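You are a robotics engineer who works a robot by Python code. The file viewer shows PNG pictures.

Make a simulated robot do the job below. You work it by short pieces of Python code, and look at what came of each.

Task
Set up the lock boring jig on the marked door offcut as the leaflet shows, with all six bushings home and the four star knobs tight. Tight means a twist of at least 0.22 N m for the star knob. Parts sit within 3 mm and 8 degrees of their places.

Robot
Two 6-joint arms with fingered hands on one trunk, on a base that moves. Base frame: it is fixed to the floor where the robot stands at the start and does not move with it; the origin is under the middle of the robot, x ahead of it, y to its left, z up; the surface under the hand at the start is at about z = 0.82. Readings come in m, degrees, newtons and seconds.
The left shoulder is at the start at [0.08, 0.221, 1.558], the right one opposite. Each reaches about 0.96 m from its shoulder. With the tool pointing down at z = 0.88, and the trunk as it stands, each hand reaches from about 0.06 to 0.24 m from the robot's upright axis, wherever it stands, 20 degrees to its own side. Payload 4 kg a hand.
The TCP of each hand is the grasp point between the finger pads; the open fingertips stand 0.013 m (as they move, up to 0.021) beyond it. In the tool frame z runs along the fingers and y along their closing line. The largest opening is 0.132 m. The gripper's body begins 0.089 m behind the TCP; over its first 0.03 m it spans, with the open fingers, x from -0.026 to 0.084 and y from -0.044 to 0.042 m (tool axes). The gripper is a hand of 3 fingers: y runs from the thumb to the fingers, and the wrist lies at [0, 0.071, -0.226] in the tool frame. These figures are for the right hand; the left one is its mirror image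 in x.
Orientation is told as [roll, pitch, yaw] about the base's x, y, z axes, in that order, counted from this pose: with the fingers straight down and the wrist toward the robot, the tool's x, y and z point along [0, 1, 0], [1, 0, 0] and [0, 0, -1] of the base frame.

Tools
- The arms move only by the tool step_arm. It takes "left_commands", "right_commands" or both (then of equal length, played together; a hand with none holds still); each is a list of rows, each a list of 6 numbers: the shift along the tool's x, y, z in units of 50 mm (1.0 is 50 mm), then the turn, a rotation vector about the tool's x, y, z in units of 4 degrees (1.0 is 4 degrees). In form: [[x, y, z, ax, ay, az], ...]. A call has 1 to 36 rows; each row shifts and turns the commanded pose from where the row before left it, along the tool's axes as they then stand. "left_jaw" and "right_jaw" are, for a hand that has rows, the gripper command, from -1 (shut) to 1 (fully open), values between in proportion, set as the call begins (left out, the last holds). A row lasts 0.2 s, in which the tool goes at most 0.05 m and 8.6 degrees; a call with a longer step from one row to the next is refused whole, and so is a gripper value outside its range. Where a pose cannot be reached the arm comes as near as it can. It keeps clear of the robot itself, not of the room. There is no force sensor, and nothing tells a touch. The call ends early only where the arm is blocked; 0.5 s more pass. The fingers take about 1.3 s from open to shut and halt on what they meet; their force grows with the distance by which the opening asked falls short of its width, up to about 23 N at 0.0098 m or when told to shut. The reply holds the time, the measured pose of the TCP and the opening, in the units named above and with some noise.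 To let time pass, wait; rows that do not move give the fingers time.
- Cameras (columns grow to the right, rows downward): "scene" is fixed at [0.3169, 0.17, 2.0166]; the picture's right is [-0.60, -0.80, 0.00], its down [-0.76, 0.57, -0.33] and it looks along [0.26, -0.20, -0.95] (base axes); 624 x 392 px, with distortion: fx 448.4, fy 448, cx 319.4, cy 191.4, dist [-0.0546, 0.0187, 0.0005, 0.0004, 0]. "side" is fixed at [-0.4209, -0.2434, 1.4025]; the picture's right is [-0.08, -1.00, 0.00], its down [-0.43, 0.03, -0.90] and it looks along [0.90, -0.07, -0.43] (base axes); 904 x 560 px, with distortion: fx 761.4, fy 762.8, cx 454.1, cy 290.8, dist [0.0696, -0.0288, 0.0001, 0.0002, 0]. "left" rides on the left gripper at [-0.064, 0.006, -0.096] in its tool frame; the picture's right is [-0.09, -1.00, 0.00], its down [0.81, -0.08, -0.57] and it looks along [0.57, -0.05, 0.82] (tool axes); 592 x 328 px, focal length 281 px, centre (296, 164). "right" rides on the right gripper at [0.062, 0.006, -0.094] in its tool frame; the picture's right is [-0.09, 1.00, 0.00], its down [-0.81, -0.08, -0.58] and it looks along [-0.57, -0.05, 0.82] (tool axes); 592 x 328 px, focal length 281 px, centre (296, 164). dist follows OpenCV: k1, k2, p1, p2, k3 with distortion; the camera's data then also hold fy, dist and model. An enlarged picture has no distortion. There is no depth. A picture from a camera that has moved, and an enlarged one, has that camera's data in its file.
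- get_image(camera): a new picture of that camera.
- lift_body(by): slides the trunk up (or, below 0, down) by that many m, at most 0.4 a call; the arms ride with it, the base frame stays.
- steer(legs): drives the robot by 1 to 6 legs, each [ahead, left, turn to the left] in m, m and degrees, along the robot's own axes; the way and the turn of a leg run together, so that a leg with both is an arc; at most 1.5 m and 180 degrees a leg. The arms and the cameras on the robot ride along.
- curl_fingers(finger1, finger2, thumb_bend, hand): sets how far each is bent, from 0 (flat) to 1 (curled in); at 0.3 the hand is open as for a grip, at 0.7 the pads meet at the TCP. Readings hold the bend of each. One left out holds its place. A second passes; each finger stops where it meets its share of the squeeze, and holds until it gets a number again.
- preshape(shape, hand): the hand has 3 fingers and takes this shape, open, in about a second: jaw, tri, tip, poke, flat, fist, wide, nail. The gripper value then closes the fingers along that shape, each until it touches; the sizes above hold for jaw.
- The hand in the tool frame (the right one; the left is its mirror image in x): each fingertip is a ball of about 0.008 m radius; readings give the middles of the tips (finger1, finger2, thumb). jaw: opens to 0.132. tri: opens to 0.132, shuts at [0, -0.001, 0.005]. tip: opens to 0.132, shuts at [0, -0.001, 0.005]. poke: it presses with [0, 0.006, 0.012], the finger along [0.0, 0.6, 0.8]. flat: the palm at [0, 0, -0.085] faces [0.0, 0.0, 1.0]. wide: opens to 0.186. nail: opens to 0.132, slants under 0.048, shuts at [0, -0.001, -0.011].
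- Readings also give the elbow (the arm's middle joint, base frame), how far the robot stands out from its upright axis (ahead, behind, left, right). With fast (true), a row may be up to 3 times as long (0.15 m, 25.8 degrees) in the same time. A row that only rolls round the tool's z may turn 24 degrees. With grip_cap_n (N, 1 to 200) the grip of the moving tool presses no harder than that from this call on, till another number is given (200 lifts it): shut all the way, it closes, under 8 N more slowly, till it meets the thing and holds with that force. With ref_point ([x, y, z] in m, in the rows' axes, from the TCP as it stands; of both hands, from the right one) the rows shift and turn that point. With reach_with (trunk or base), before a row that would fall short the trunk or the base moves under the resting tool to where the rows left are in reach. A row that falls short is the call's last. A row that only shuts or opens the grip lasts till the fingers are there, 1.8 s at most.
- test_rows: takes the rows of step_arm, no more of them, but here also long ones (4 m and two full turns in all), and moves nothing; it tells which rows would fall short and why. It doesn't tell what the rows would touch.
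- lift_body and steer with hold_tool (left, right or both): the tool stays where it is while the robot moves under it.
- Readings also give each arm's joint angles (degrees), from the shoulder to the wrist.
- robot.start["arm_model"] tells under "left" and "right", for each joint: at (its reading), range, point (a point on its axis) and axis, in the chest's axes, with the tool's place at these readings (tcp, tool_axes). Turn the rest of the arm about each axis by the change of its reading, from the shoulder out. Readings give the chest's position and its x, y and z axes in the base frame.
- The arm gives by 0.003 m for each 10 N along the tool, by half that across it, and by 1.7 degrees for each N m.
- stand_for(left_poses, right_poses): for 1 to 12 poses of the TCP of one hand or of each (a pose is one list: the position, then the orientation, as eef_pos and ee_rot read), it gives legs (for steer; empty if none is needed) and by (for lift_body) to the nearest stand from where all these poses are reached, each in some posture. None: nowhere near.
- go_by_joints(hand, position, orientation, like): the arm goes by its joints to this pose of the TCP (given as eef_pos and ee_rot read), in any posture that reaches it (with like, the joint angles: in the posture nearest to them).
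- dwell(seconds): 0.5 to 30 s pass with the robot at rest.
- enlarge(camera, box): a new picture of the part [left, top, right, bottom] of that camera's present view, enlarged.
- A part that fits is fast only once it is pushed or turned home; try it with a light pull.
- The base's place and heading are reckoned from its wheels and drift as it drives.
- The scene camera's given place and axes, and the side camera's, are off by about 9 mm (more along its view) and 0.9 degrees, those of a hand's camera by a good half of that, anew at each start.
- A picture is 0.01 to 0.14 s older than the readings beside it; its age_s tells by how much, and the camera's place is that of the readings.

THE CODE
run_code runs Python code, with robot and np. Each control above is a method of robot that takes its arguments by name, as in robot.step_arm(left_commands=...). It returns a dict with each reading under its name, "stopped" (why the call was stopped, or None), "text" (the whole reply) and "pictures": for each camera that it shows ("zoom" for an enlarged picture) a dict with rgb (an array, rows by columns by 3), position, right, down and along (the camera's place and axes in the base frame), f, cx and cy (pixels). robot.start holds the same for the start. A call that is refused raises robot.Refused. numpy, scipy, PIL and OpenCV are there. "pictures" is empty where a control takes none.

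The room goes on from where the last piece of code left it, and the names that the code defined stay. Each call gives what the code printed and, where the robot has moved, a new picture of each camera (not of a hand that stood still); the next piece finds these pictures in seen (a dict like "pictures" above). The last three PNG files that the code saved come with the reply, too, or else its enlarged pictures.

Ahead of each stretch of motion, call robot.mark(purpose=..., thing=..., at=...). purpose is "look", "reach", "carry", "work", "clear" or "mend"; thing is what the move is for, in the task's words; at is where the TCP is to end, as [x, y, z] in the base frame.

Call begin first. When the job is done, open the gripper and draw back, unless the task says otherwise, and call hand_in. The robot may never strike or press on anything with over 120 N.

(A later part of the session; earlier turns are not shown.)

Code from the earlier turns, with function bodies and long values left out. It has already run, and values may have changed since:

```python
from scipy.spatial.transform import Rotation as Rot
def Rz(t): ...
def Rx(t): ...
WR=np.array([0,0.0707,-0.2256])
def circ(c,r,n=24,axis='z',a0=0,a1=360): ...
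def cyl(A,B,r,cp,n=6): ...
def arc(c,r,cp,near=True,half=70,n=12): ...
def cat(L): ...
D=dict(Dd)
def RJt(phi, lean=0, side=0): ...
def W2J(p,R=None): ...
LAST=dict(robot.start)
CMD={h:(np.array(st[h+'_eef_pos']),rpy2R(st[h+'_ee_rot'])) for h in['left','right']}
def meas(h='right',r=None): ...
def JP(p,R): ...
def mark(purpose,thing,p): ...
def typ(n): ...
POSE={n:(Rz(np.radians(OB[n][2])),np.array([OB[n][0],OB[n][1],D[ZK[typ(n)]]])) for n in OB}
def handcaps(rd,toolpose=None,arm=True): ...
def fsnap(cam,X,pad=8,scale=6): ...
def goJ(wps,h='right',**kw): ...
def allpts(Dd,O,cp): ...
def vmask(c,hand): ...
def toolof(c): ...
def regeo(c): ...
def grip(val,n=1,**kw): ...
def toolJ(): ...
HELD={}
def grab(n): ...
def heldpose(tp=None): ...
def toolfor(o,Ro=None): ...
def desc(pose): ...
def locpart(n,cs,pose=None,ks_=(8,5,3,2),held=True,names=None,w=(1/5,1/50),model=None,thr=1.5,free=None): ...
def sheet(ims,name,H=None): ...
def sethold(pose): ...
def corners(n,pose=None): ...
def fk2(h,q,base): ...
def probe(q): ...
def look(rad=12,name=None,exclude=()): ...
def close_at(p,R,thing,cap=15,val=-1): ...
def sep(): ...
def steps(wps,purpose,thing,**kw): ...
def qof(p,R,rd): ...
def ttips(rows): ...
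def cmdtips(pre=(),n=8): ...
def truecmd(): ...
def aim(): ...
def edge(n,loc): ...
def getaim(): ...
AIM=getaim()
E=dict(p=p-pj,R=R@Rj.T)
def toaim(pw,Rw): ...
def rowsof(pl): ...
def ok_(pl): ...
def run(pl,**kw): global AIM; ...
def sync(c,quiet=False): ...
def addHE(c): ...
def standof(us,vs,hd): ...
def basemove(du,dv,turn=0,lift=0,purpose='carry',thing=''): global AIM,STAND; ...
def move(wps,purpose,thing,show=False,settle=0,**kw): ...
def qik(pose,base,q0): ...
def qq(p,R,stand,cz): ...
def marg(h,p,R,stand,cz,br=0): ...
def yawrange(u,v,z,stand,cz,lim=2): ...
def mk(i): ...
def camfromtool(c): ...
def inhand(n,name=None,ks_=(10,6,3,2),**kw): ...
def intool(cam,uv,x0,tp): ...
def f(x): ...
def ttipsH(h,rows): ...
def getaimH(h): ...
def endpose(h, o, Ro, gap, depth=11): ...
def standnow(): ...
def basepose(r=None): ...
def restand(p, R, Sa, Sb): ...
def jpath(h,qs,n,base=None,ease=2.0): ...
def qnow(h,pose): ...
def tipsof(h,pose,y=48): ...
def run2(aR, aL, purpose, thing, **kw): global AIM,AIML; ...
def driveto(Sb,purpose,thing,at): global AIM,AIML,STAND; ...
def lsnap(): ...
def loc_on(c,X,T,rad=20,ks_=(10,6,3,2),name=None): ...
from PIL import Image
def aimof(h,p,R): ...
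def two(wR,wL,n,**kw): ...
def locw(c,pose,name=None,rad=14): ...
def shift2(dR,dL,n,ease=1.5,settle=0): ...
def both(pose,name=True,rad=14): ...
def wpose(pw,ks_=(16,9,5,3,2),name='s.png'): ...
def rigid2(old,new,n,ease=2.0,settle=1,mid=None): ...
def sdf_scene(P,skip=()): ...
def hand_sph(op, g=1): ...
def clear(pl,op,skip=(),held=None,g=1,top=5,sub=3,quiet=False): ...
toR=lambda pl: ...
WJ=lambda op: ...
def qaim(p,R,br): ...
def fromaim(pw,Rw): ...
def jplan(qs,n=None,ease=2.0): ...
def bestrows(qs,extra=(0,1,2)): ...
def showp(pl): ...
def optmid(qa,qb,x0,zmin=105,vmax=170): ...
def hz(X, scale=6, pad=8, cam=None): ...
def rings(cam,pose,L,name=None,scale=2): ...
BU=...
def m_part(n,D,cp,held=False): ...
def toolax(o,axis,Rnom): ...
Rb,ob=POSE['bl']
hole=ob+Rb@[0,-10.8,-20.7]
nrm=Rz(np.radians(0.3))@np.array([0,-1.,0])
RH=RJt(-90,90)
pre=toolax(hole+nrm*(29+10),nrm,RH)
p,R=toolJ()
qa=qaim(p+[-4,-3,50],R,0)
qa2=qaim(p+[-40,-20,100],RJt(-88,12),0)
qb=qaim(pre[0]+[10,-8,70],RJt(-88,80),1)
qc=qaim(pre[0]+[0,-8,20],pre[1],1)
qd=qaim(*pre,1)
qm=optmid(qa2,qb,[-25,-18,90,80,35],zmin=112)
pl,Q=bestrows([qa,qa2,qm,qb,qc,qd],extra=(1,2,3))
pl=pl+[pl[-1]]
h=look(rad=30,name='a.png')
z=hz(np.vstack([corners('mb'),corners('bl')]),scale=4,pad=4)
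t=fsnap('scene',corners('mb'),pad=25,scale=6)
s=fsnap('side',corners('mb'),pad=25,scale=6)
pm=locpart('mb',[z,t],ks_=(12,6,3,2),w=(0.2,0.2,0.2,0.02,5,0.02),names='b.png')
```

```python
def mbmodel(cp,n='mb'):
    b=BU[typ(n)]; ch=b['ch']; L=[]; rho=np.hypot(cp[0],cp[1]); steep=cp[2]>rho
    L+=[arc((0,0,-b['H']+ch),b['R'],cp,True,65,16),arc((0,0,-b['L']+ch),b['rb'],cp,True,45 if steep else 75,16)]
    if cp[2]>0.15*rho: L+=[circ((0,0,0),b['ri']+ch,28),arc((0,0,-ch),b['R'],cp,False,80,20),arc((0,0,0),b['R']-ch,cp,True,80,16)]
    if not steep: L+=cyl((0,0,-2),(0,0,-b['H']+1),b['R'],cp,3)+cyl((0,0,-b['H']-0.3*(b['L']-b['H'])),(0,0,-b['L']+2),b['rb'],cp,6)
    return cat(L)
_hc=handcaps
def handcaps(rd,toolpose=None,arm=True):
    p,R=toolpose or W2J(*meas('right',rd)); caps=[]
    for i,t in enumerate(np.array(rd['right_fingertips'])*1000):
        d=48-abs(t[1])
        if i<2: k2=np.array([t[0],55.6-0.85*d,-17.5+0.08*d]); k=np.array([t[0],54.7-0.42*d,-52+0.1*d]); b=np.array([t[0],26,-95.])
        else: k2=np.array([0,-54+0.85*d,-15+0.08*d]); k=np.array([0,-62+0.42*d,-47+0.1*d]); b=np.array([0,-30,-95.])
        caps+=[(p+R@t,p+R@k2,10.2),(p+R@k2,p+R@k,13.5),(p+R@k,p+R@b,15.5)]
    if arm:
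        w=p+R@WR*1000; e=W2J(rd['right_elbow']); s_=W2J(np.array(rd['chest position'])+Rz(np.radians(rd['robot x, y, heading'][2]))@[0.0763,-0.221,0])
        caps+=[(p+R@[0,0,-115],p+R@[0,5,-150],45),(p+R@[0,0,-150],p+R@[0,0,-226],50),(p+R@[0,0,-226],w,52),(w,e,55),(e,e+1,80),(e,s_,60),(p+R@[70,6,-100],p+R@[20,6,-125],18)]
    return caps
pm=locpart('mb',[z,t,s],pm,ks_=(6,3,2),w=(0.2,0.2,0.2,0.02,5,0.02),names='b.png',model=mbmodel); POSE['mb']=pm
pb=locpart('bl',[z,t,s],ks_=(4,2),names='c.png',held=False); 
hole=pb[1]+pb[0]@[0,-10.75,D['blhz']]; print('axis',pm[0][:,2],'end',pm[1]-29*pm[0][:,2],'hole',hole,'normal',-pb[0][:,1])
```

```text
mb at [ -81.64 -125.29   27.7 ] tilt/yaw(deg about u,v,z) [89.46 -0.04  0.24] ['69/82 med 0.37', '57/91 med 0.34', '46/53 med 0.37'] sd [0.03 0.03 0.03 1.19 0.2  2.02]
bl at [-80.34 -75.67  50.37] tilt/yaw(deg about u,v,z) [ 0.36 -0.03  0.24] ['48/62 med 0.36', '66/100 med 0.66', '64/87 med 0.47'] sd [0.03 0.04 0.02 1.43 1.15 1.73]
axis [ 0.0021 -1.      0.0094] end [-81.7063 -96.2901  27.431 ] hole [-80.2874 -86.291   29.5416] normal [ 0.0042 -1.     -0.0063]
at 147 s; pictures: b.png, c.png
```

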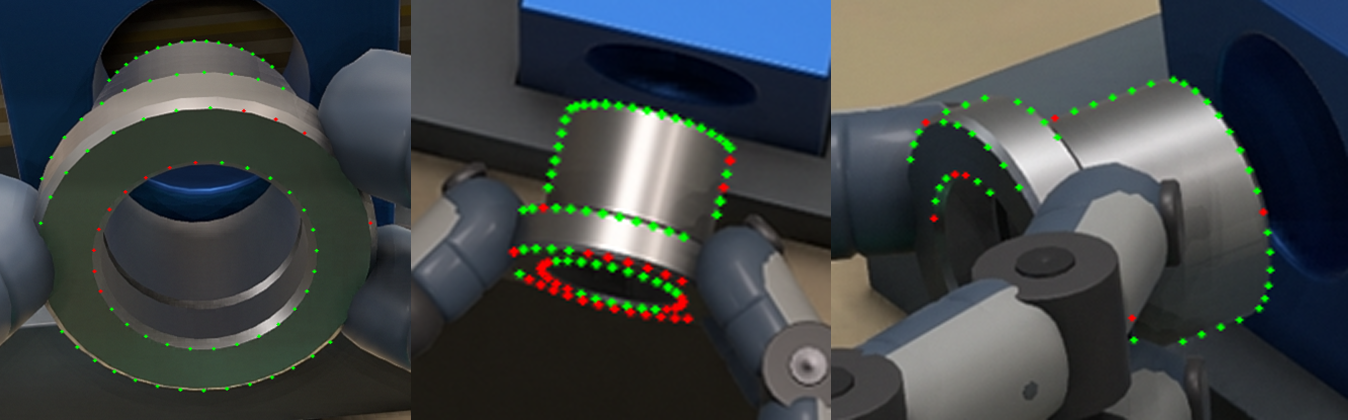

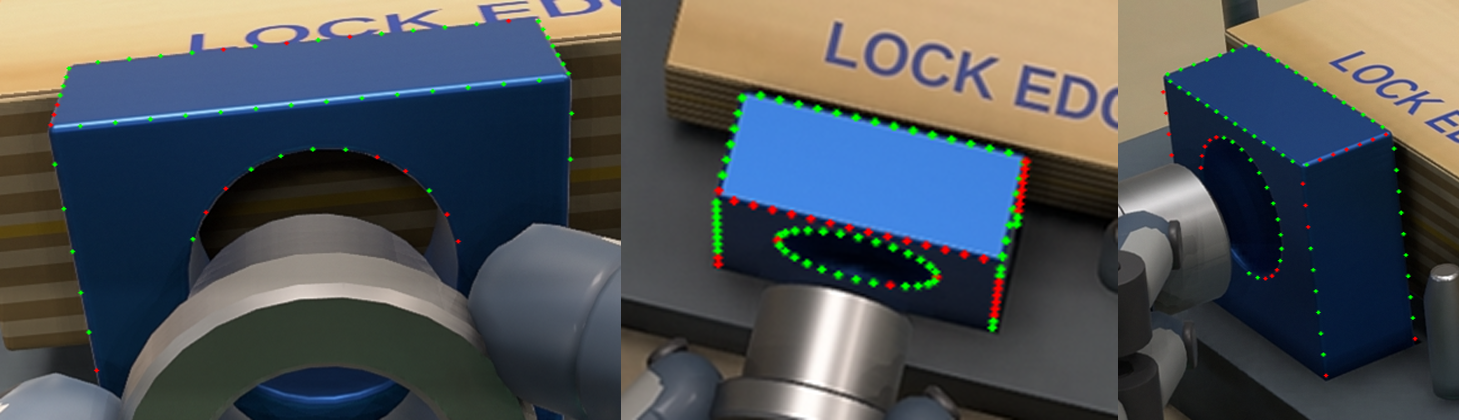

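```python
sethold(pm); POSE['bl']=pb; nrm=np.array([0.004,-1,0]); p,R=toolJ()
tg=toolax(hole+nrm*(29+2.2)+[0,0,0.3],nrm,R)
move([tg],'carry','medium bushing',n=3,settle=1)
def seemb(name='b.png',ks_=(8,5,3,2)):
    global h
    h=look(rad=8); z=hz(np.vstack([corners('mb'),corners('bl')]),scale=4,pad=4,cam=h); t=fsnap('scene',corners('mb'),pad=25,scale=6); s=fsnap('side',corners('mb'),pad=25,scale=6)
    pm=locpart('mb',[z,t,s],ks_=ks_,w=(0.2,0.2,0.2,0.02,5,0.02),names=name,model=mbmodel); print('axis',pm[0][:,2],'end',pm[1]-29*pm[0][:,2],'hole',hole); return pm,z,t,s
pm,z,t,s=seemb()
```

```text
in hand [-1.23  1.03 -0.03] [-126.2 -126.5   -0.8]
t=148.3 right jig [ -76.5 -116.1   33.3] err(jig mm) [4.7 1.4 2.2] rot err [-0.15  0.28 -0.29] w 0.0329 tips [[12.6, 22.3, 5.2], [-12.1, 24.0, 4.4], [-0.8, -23.3, 3.1]] q [-75.1  -3.7  51.9  65.6  64.6  47.7] chest 1.5116 stopped None
loccam n 491 inl 399 med 0.35 sd [0.07 0.05 0.05 0.24 0.14 0.26]
tool (vision) [ -80.14 -116.25   31.76] y-heading -91.16 z [ 0.0204  0.9997 -0.0133] E [-2.66  1.6  -1.65] [-0.31 -0.39  0.33]
mb at [ -79.37 -116.35   30.53] tilt/yaw(deg about u,v,z) [89.33 -0.47 -0.31] ['70/82 med 0.32', '61/91 med 0.22', '43/54 med 0.22'] sd [0.03 0.03 0.03 1.05 0.2  1.83]
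axis [-0.0087 -0.9999  0.0117] end [-79.1199 -87.3483  30.194 ] hole [-80.2874 -86.291   29.5416]
at 148 s; pictures: scene, right, side, b.png
```

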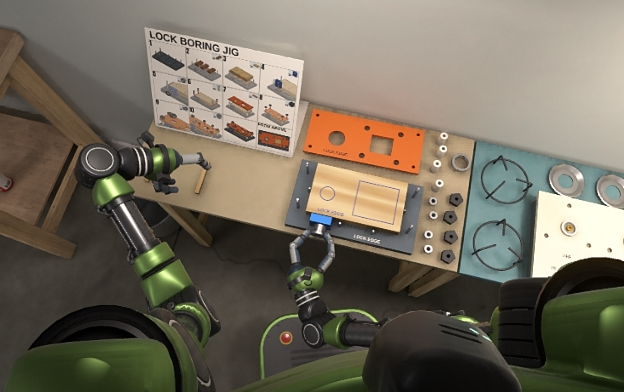

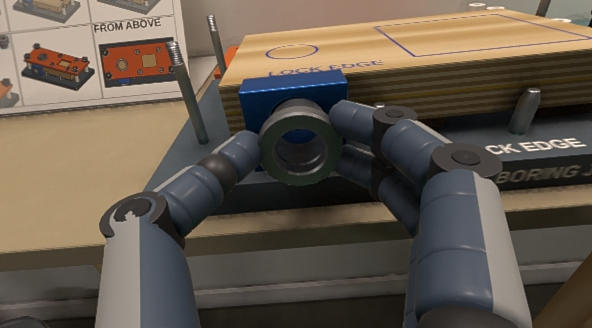

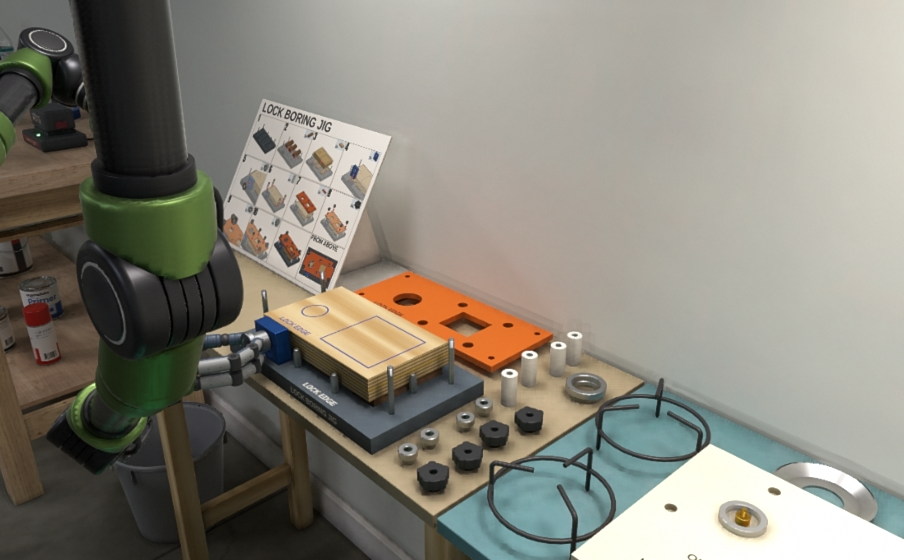

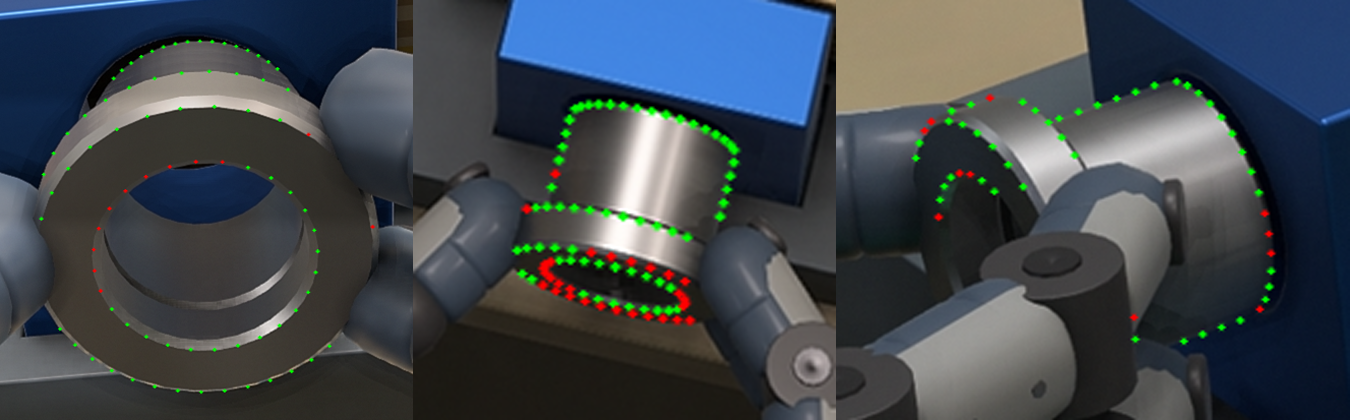

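```python
sethold(pm); p,R=toolJ()
steps([(p+[-0.9,0,-0.5],R)],'carry','medium bushing')
pm,z,t,s=seemb()
```

```text
in hand [-1.23  0.76 -0.06] [-126.8 -127.    -0.6]
t=148.8 right jig [ -77.1 -116.3   32.8] err(jig mm) [ 4.  -0.   1.5] rot err [ 0.07  0.21 -0.2 ] w 0.0329 tips [[12.6, 22.3, 5.2], [-12.1, 24.0, 4.4], [-0.8, -23.3, 3.1]] q [-75.1  -3.5  51.6  65.6  64.7  47.9] chest 1.5116 stopped None
loccam n 476 inl 397 med 0.28 sd [0.06 0.05 0.05 0.2  0.13 0.25]
tool (vision) [ -80.53 -116.35   31.22] y-heading -91.19 z [ 0.0208  0.9997 -0.0123] E [-2.15  1.5  -1.68] [-0.25 -0.4   0.31]
mb at [ -79.81 -116.49   30.  ] tilt/yaw(deg about u,v,z) [89.42 -0.58 -0.41] ['71/83 med 0.35', '61/91 med 0.30', '42/54 med 0.23'] sd [0.03 0.03 0.03 1.01 0.2  1.98]
axis [-0.011  -0.9999  0.0102] end [-79.4917 -87.4917  29.7099] hole [-80.2874 -86.291   29.5416]
at 149 s; pictures: scene, side, b.png
```

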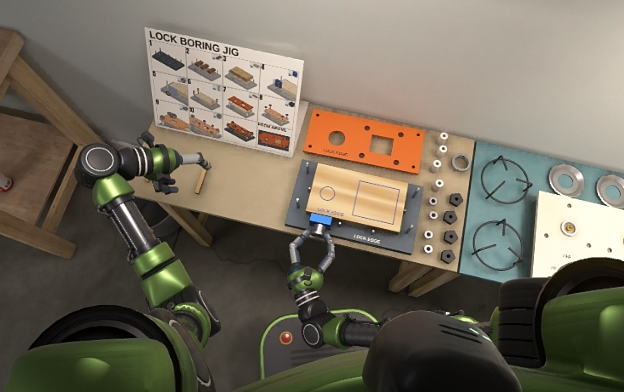

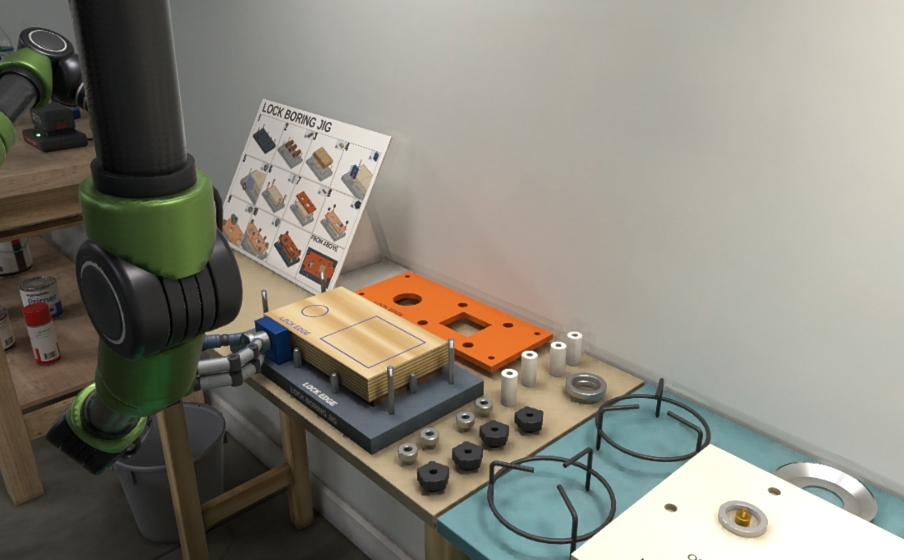

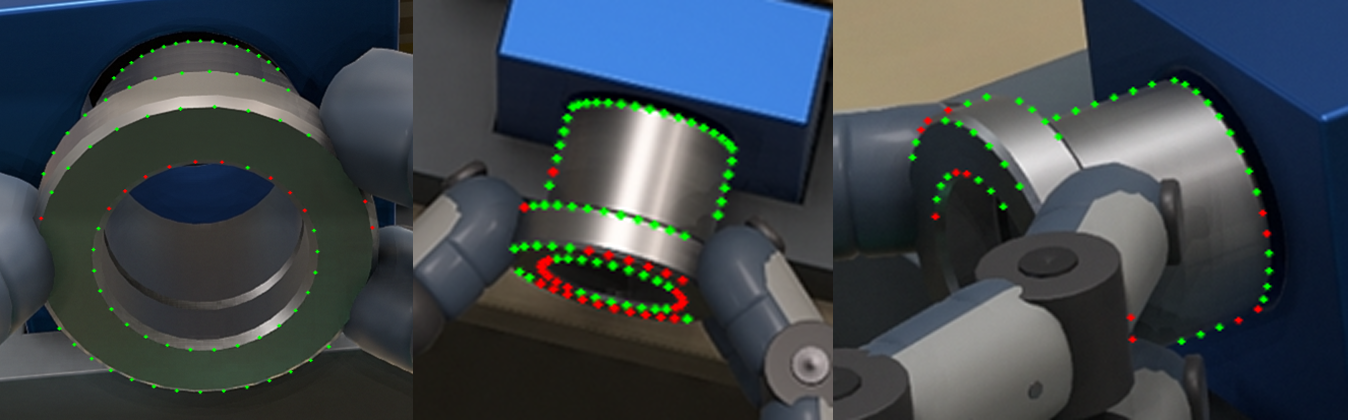

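```python
sethold(pm); p,R=toolJ()
steps([(p+[-0.6,0.6,-0.1],R),(p+[-0.7,1.8,-0.1],R),(p+[-0.7,3.6,-0.1],R),(p+[-0.7,6,-0.1],R)],'carry','medium bushing')
pm,z,t,s=seemb()
```

```text
in hand [-1.22  0.72 -0.11] [-126.8 -127.    -0.5]
t=149.9 right jig [ -79.3 -111.5   33.2] err(jig mm) [ 2.  -1.1  2. ] rot err [ 0.01  0.31 -0.28] w 0.033 tips [[12.6, 22.3, 5.2], [-12.1, 24.0, 4.4], [-0.8, -23.3, 3.1]] q [-73.9  -3.4  51.5  64.6  63.9  48.3] chest 1.5116 stopped None
loccam n 465 inl 389 med 0.28 sd [0.06 0.05 0.05 0.21 0.13 0.25]
tool (vision) [ -81.46 -111.17   31.22] y-heading -91.2 z [ 0.021   0.9997 -0.0124] E [-2.38  0.68 -1.59] [-0.25 -0.36  0.29]
mb at [ -80.68 -111.33   30.02] tilt/yaw(deg about u,v,z) [89.31 -0.41 -0.3 ] ['53/67 med 0.46', '46/73 med 0.31', '29/36 med 0.25'] sd [0.03 0.04 0.03 1.67 0.2  2.8 ]
axis [-0.0079 -0.9999  0.012 ] end [-80.4562 -82.3344  29.6726] hole [-80.2874 -86.291   29.5416]
at 150 s; pictures: scene, right, side, b.png
```

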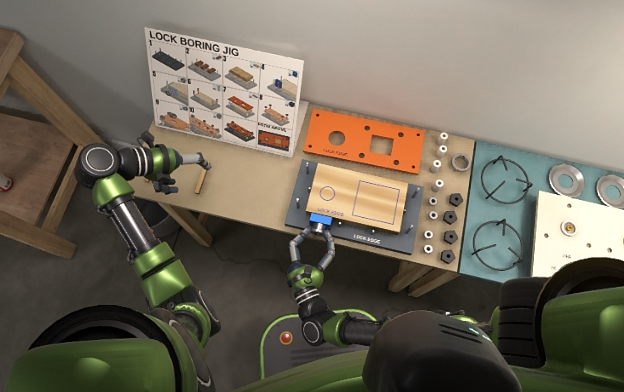

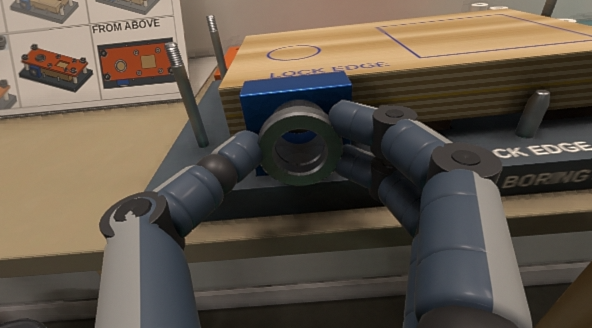

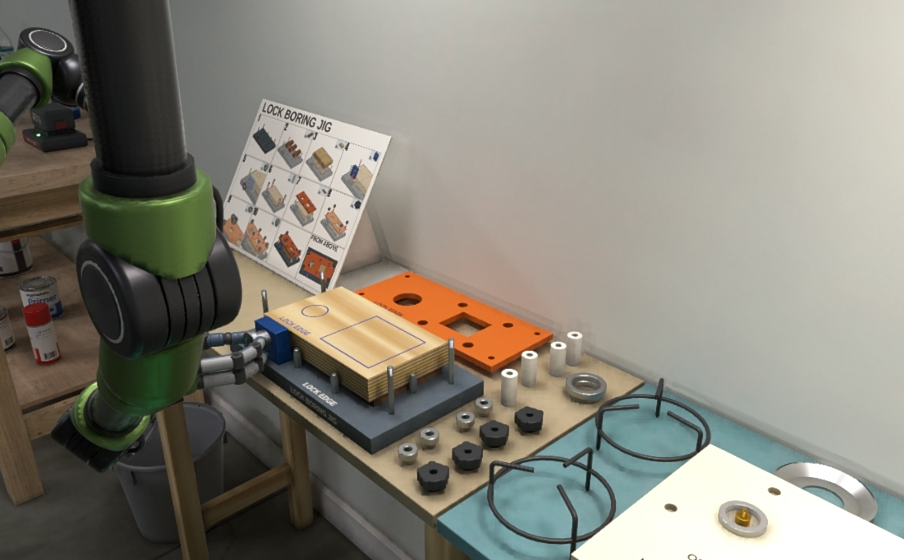

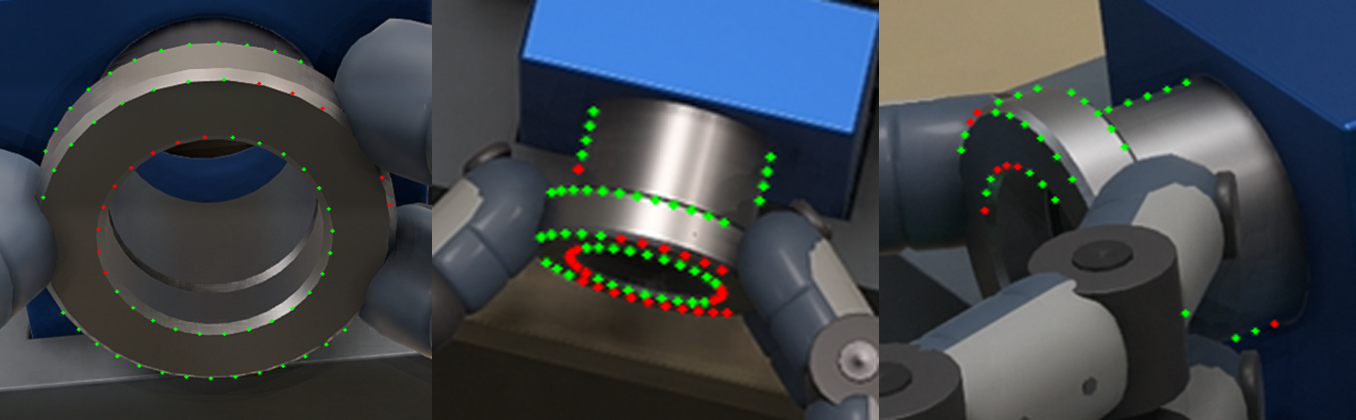

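```python
sethold(pm); p,R=toolJ()
move([(p+[0.3,12,-0.3],R)],'carry','medium bushing',n=4)
pm,z,t,s=seemb(); pb=locpart('bl',[z,t,s],ks_=(5,3,2),names='c.png',held=False); print(LAST['right_fingertips'])
```

```text
in hand [-1.2   0.77 -0.13] [-126.8 -127.    -0.8]
t=150.9 right jig [ -77.8 -100.1   33.1] err(jig mm) [ 3.4 -1.   2.1] rot err [ 0.02  0.18 -0.16] w 0.033 tips [[12.3, 23.1, 3.8], [-12.1, 24.0, 4.4], [-0.8, -23.3, 3.1]] q [-71.1  -3.6  51.7  62.2  62.   49.3] chest 1.5116 stopped None
loccam n 464 inl 360 med 0.29 sd [0.06 0.05 0.05 0.21 0.13 0.28]
tool (vision) [-80.94 -99.47  31.16] y-heading -91.18 z [ 0.0207  0.9997 -0.0122] E [-2.16  0.39 -1.34] [-0.24 -0.4   0.31]
mb at [-80.18 -99.64  29.96] tilt/yaw(deg about u,v,z) [89.49 -0.42 -0.24] ['55/68 med 0.54', '38/65 med 0.35', '21/29 med 0.15'] sd [0.03 0.04 0.03 1.94 0.2  2.69]
axis [-0.0073 -0.9999  0.0089] end [-79.9677 -70.6431  29.6968] hole [-80.2874 -86.291   29.5416]
bl at [-80.31 -73.92  50.52] tilt/yaw(deg about u,v,z) [-0.85 -0.01 -0.51] ['31/47 med 0.26', '49/71 med 0.93', '55/68 med 0.51'] sd [0.03 0.05 0.03 1.46 1.49 2.01]
[[0.0123, 0.0231, 0.0038], [-0.0121, 0.024, 0.0044], [-0.0008, -0.0233, 0.0031]]
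at 151 s; pictures: scene, right, side, b.png, c.png
```

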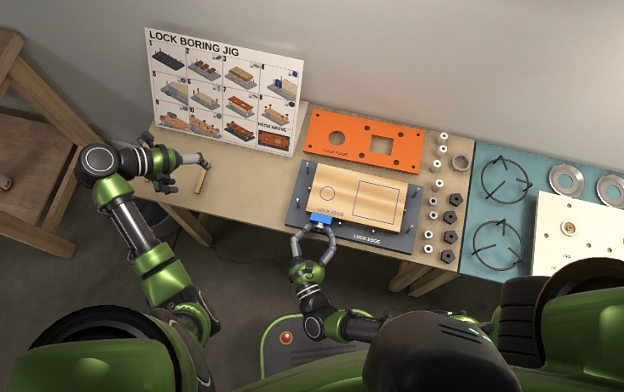

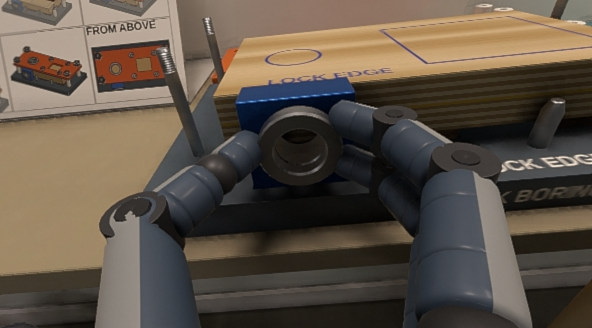

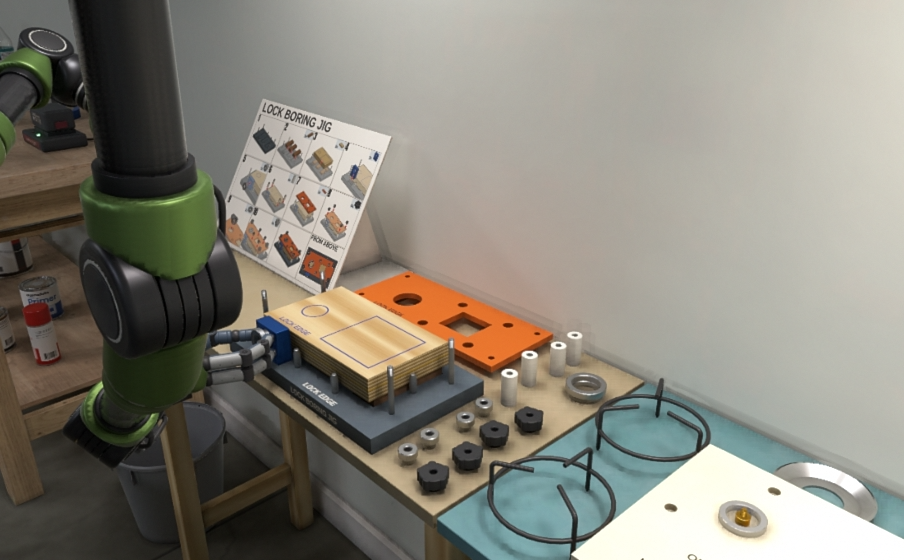

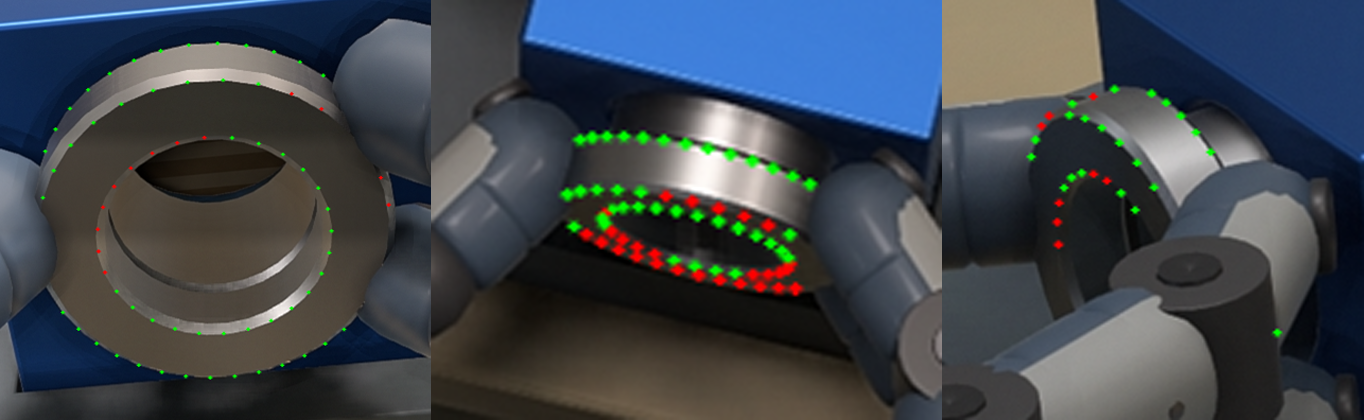

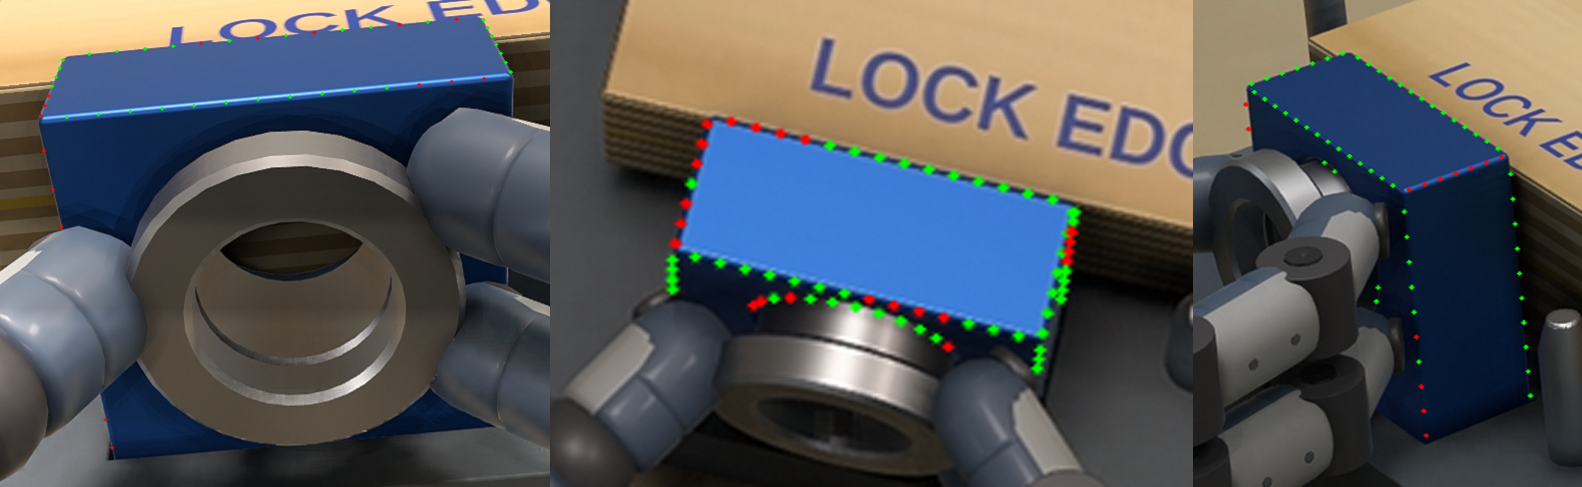

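```python
POSE['bl']=pb; POSE['mb']=pm; HELD.clear(); p,R=toolJ(); pA=p.copy()
steps([(p,R),(p+[0,-6,0],R),(p+[-0.5,-13,-0.3],R),(p+[-1,-16.5,-0.6],R)],'reach','medium bushing',right_jaw=WJ(44))
hole=pb[1]+pb[0]@[0,-10.75,D['blhz']]
pm,z,t,s=seemb(); POSE['mb']=pm
```

```text
t=152.9 right jig [ -78.8 -115.3   31.3] err(jig mm) [3.1 0.7 0.7] rot err [ 0.01  0.22 -0.18] w 0.045 tips [[11.7, 30.1, 5.3], [-12.1, 30.5, 5.3], [0.0, -30.7, 4.1]] q [-74.7  -3.1  50.8  65.1  64.6  48.3] chest 1.5116 stopped None
loccam n 556 inl 412 med 0.36 sd [0.05 0.05 0.05 0.21 0.14 0.23]
tool (vision) [ -82.25 -114.78   29.98] y-heading -91.19 z [ 0.0208  0.9997 -0.0123] E [-2.47  1.57 -1.92] [-0.25 -0.43  0.3 ]
mb at [ -79.89 -100.98   29.77] tilt/yaw(deg about u,v,z) [92.76 -0.07  0.09] ['16/80 med 0.99', '56/88 med 0.75', '21/51 med 0.62'] sd [0.04 0.04 0.05 2.79 0.2  2.39]
axis [ 0.0003 -0.9988 -0.0482] end [-79.9018 -72.0126  31.1662] hole [-80.3993 -84.98    29.9279]
at 153 s; pictures: scene, right, side, b.png
```

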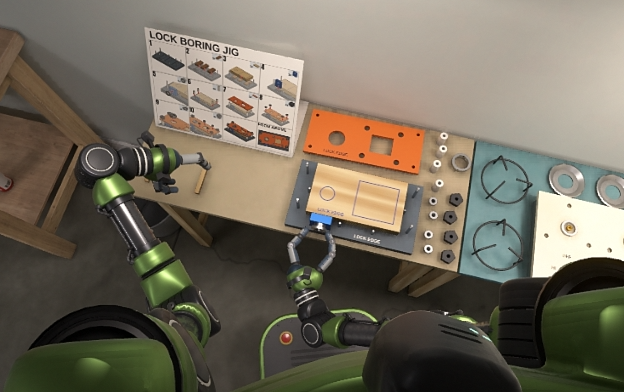

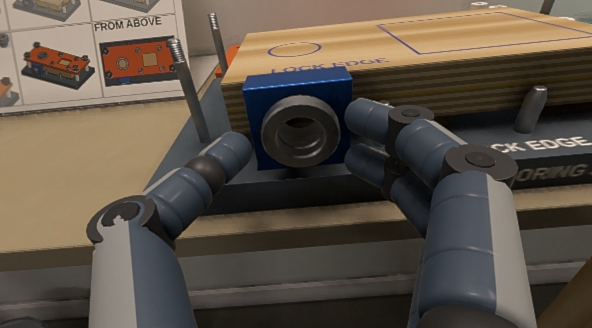

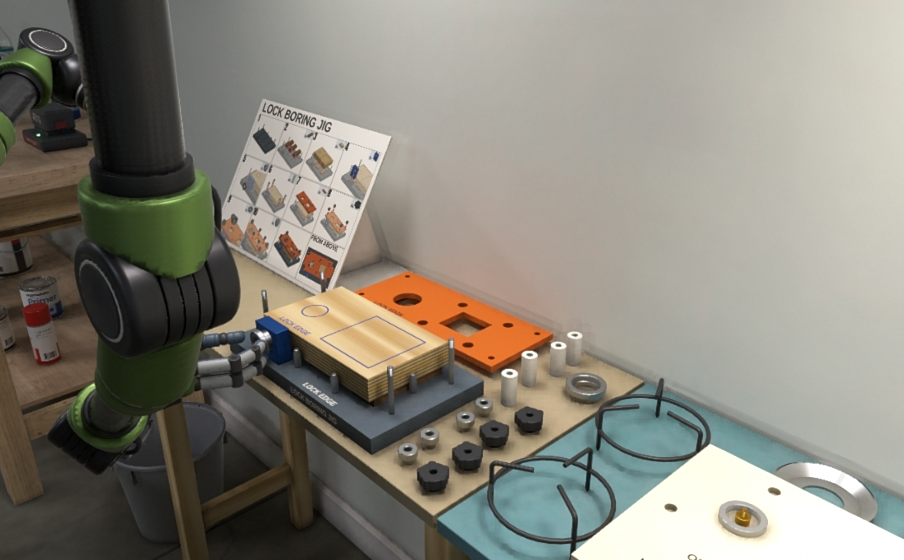

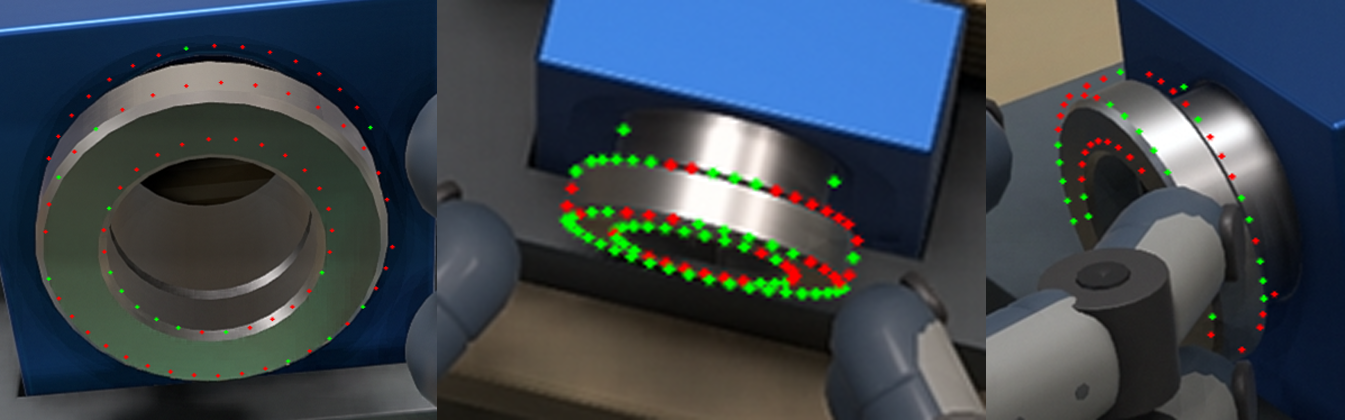

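```python
g=(Rx(np.radians(5))@RJt(0).T*0+Rx(np.radians(95)),np.array([-80.0,-101.3,28.2]))
pm=locpart('mb',[z,t,s],g,ks_=(10,6,3,2),w=(0.2,0.2,0.2,0.02,5,0.02),names='b.png',model=mbmodel); POSE['mb']=pm; print(pm[0][:,2])
pb=locpart('bl',[z,t,s],ks_=(5,3,2),held=False); POSE['bl']=pb
```

```text
mb at [ -80.65 -100.41   27.86] tilt/yaw(deg about u,v,z) [95.36 -0.58 -0.53] ['67/80 med 0.44', '60/88 med 0.32', '41/50 med 0.34'] sd [0.02 0.03 0.02 1.55 0.2  2.11]
[-0.0122 -0.9956 -0.0934]
bl at [-80.15 -74.46  50.55] tilt/yaw(deg about u,v,z) [-0.75 -0.15 -0.05] ['48/56 med 0.22', '52/85 med 0.65', '35/78 med 0.80'] sd [0.04 0.05 0.02 1.29 1.21 2.51]
at 153 s; pictures: b.png
```

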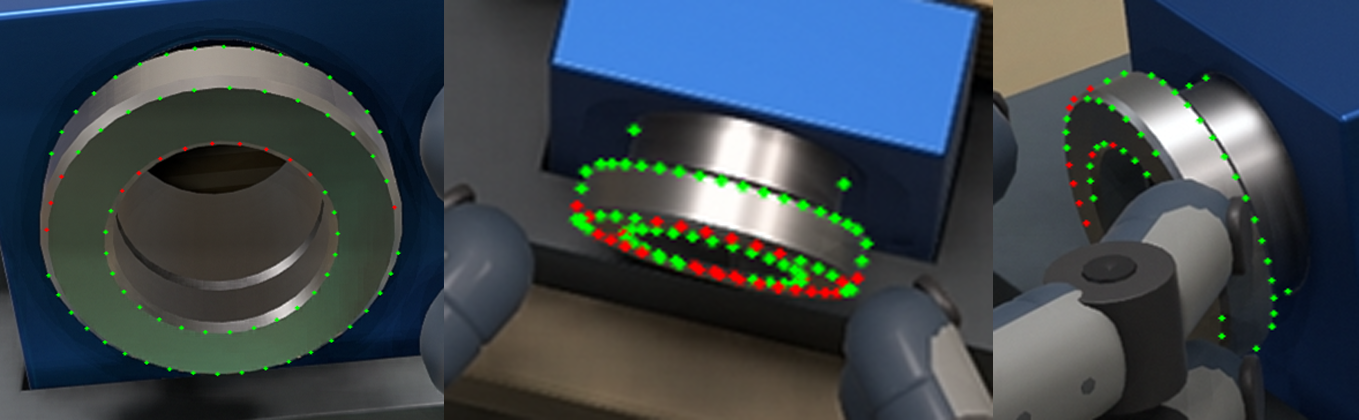

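```python
p,R=toolJ()
steps([(p+[0,d,dz],R) for d,dz in((-2,0),(-2,-0.2),(-1,-0.3),(1.5,-0.3),(4.5,-0.3),(7.5,-0.3),(10.5,-0.3),(12.5,-0.3),(14,-0.3),(14,-0.3))],'work','medium bushing',right_jaw=WJ(7),grip_cap_n=200)
POSE['mb']=(Rx(np.radians(90)),np.array([-80.3,-93.2,29.5]))
pm,z,t,s=seemb(); pb=locpart('bl',[z,t,s],ks_=(5,3,2),held=False); Image.fromarray(s['rgb']).save('s.png')
```

```text
t=155.6 right jig [ -80.7 -107.    31.2] err(jig mm) [ 1.6 -6.2  1.5] rot err [0.01 0.34 0.03] w 0.0063 tips [[11.8, 11.8, 4.5], [-12.2, 10.8, 4.8], [-0.2, -11.1, 3.9]] q [-72.4  -3.2  51.2  63.1  62.7  49.1] chest 1.5125 stopped None
loccam n 500 inl 353 med 0.45 sd [0.06 0.04 0.06 0.24 0.15 0.24]
tool (vision) [ -83.11 -106.87   30.94] y-heading -90.87 z [ 0.0152  0.9998 -0.0132] E [-3.33 -4.52 -0.66] [-0.3  -0.39  0.62]
mb at [-80.42 -92.11  30.04] tilt/yaw(deg about u,v,z) [87.7  -0.11 -0.11] ['24/32 med 0.50', '44/56 med 0.17', '39/49 med 0.16'] sd [0.04 0.05 0.03 2.6  0.2  2.36]
axis [-0.0025 -0.9992  0.0402] end [-80.3459 -63.1346  28.877 ] hole [-80.3993 -84.98    29.9279]
bl at [-80.1  -72.58  50.81] tilt/yaw(deg about u,v,z) [-2.16 -0.02 -0.04] ['43/49 med 0.13', '47/72 med 0.67', '51/64 med 0.29'] sd [0.03 0.05 0.02 1.15 1.06 2.07]
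at 156 s; pictures: scene, right, side, b.png, s.png
```

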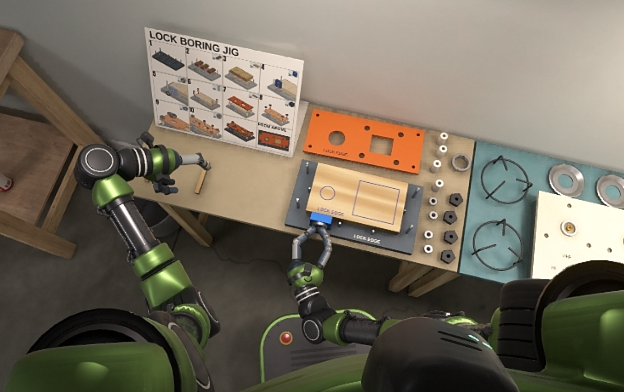

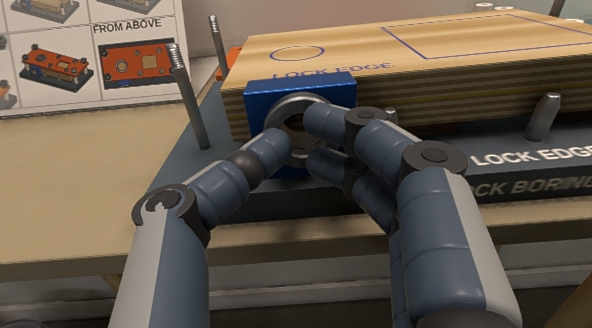

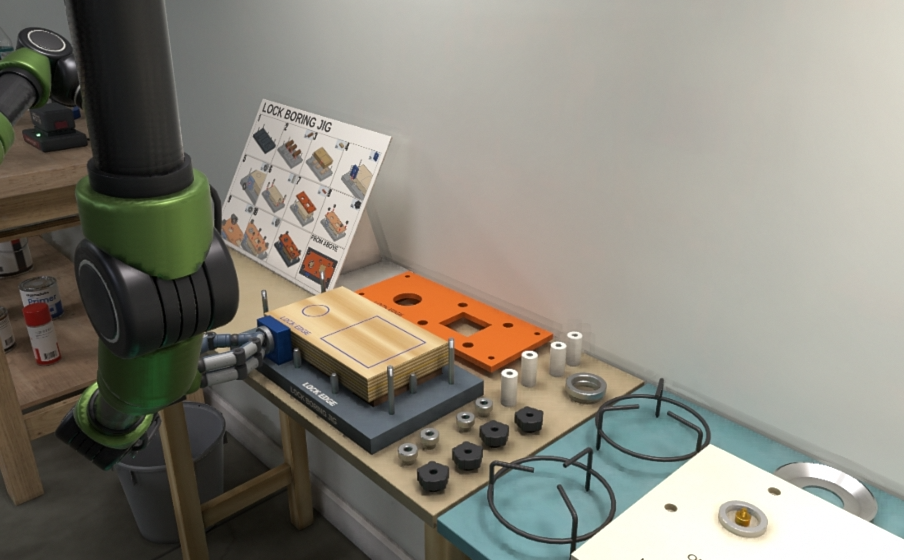

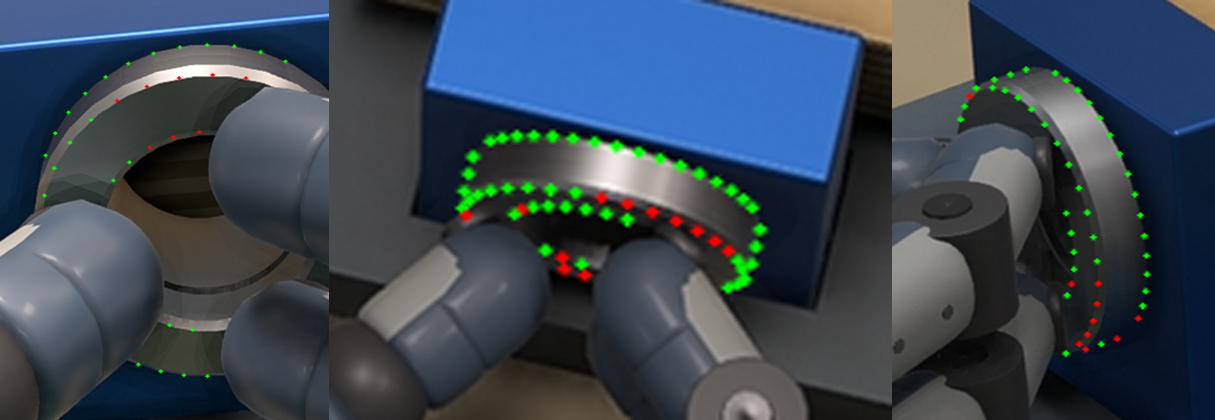

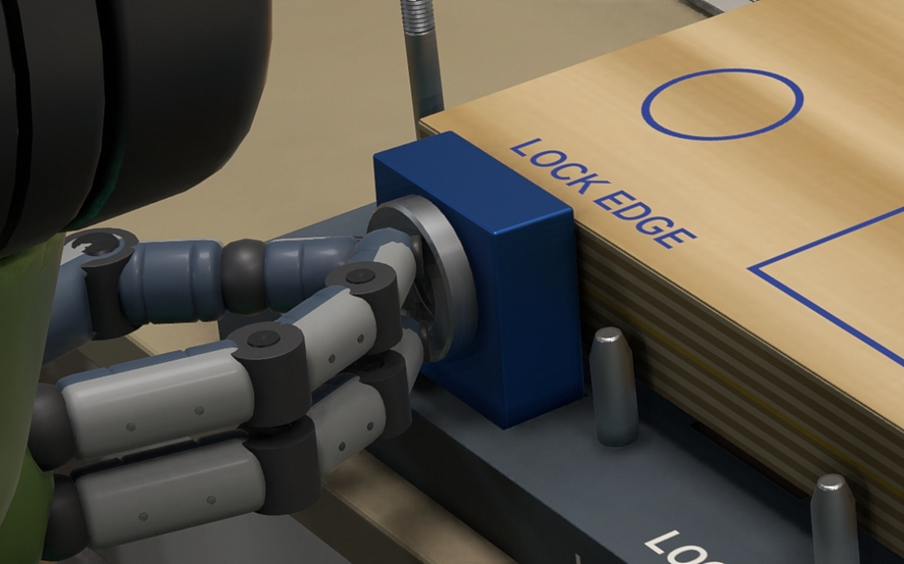

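```python
POSE['mb']=pm; POSE['bl']=pb
E['p']=np.array([-2.6,0.9,-1.6]); E['R']=Rot.from_rotvec(np.radians([-0.25,-0.4,0.3])).as_matrix(); p,R=W2J(*AIM); CMD['right']=JP(p+E['p'],E['R']@R); p,R=toolJ(); print(p)
c0=np.array([-81.4,0,29.9])
steps([(c0+[0,v,0],R) for v in(-106,-110,-110.5,-109,-104,-100,-98.8)],'work','medium bushing',right_jaw=WJ(46))
pm,z,t,s=seemb(); pb=locpart('bl',[z,t,s],ks_=(8,5,3,2),held=False); Image.fromarray(s['rgb']).save('s.png')
```

```text
[ -82.3803 -101.4509   30.0057]
t=157.4 right jig [-78.1 -97.8  31.1] err(jig mm) [3.3 1.  1.2] rot err [-0.09  0.21 -0.37] w 0.0468 tips [[11.9, 31.4, 5.3], [-12.1, 30.5, 5.9], [0.4, -33.0, 3.6]] q [-71.   -3.3  51.1  62.   62.1  49.7] chest 1.5114 stopped None
loccam n 550 inl 360 med 0.55 sd [0.05 0.04 0.05 0.24 0.18 0.21]
tool (vision) [-80.8  -99.14  30.49] y-heading -91.12 z [ 0.0196  0.9997 -0.0147] E [-2.    0.56 -1.01] [-0.38 -0.35  0.37]
mb at [-80.26 -94.25  30.12] tilt/yaw(deg about u,v,z) [87.24 -0.73 -0.76] ['34/80 med 0.47', '53/86 med 0.42', '12/39 med 0.91'] sd [0.03 0.05 0.04 2.2  0.2  3.56]
axis [-0.0166 -0.9987  0.048 ] end [-79.7819 -65.2875  28.7259] hole [-80.3993 -84.98    29.9279]
bl at [-80.04 -74.99  50.67] tilt/yaw(deg about u,v,z) [-1.01 -0.03  0.08] ['48/52 med 0.18', '54/59 med 0.62', '26/59 med 0.65'] sd [0.03 0.06 0.03 1.11 1.28 2.62]
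at 157 s; pictures: scene, right, side, b.png, s.png
```

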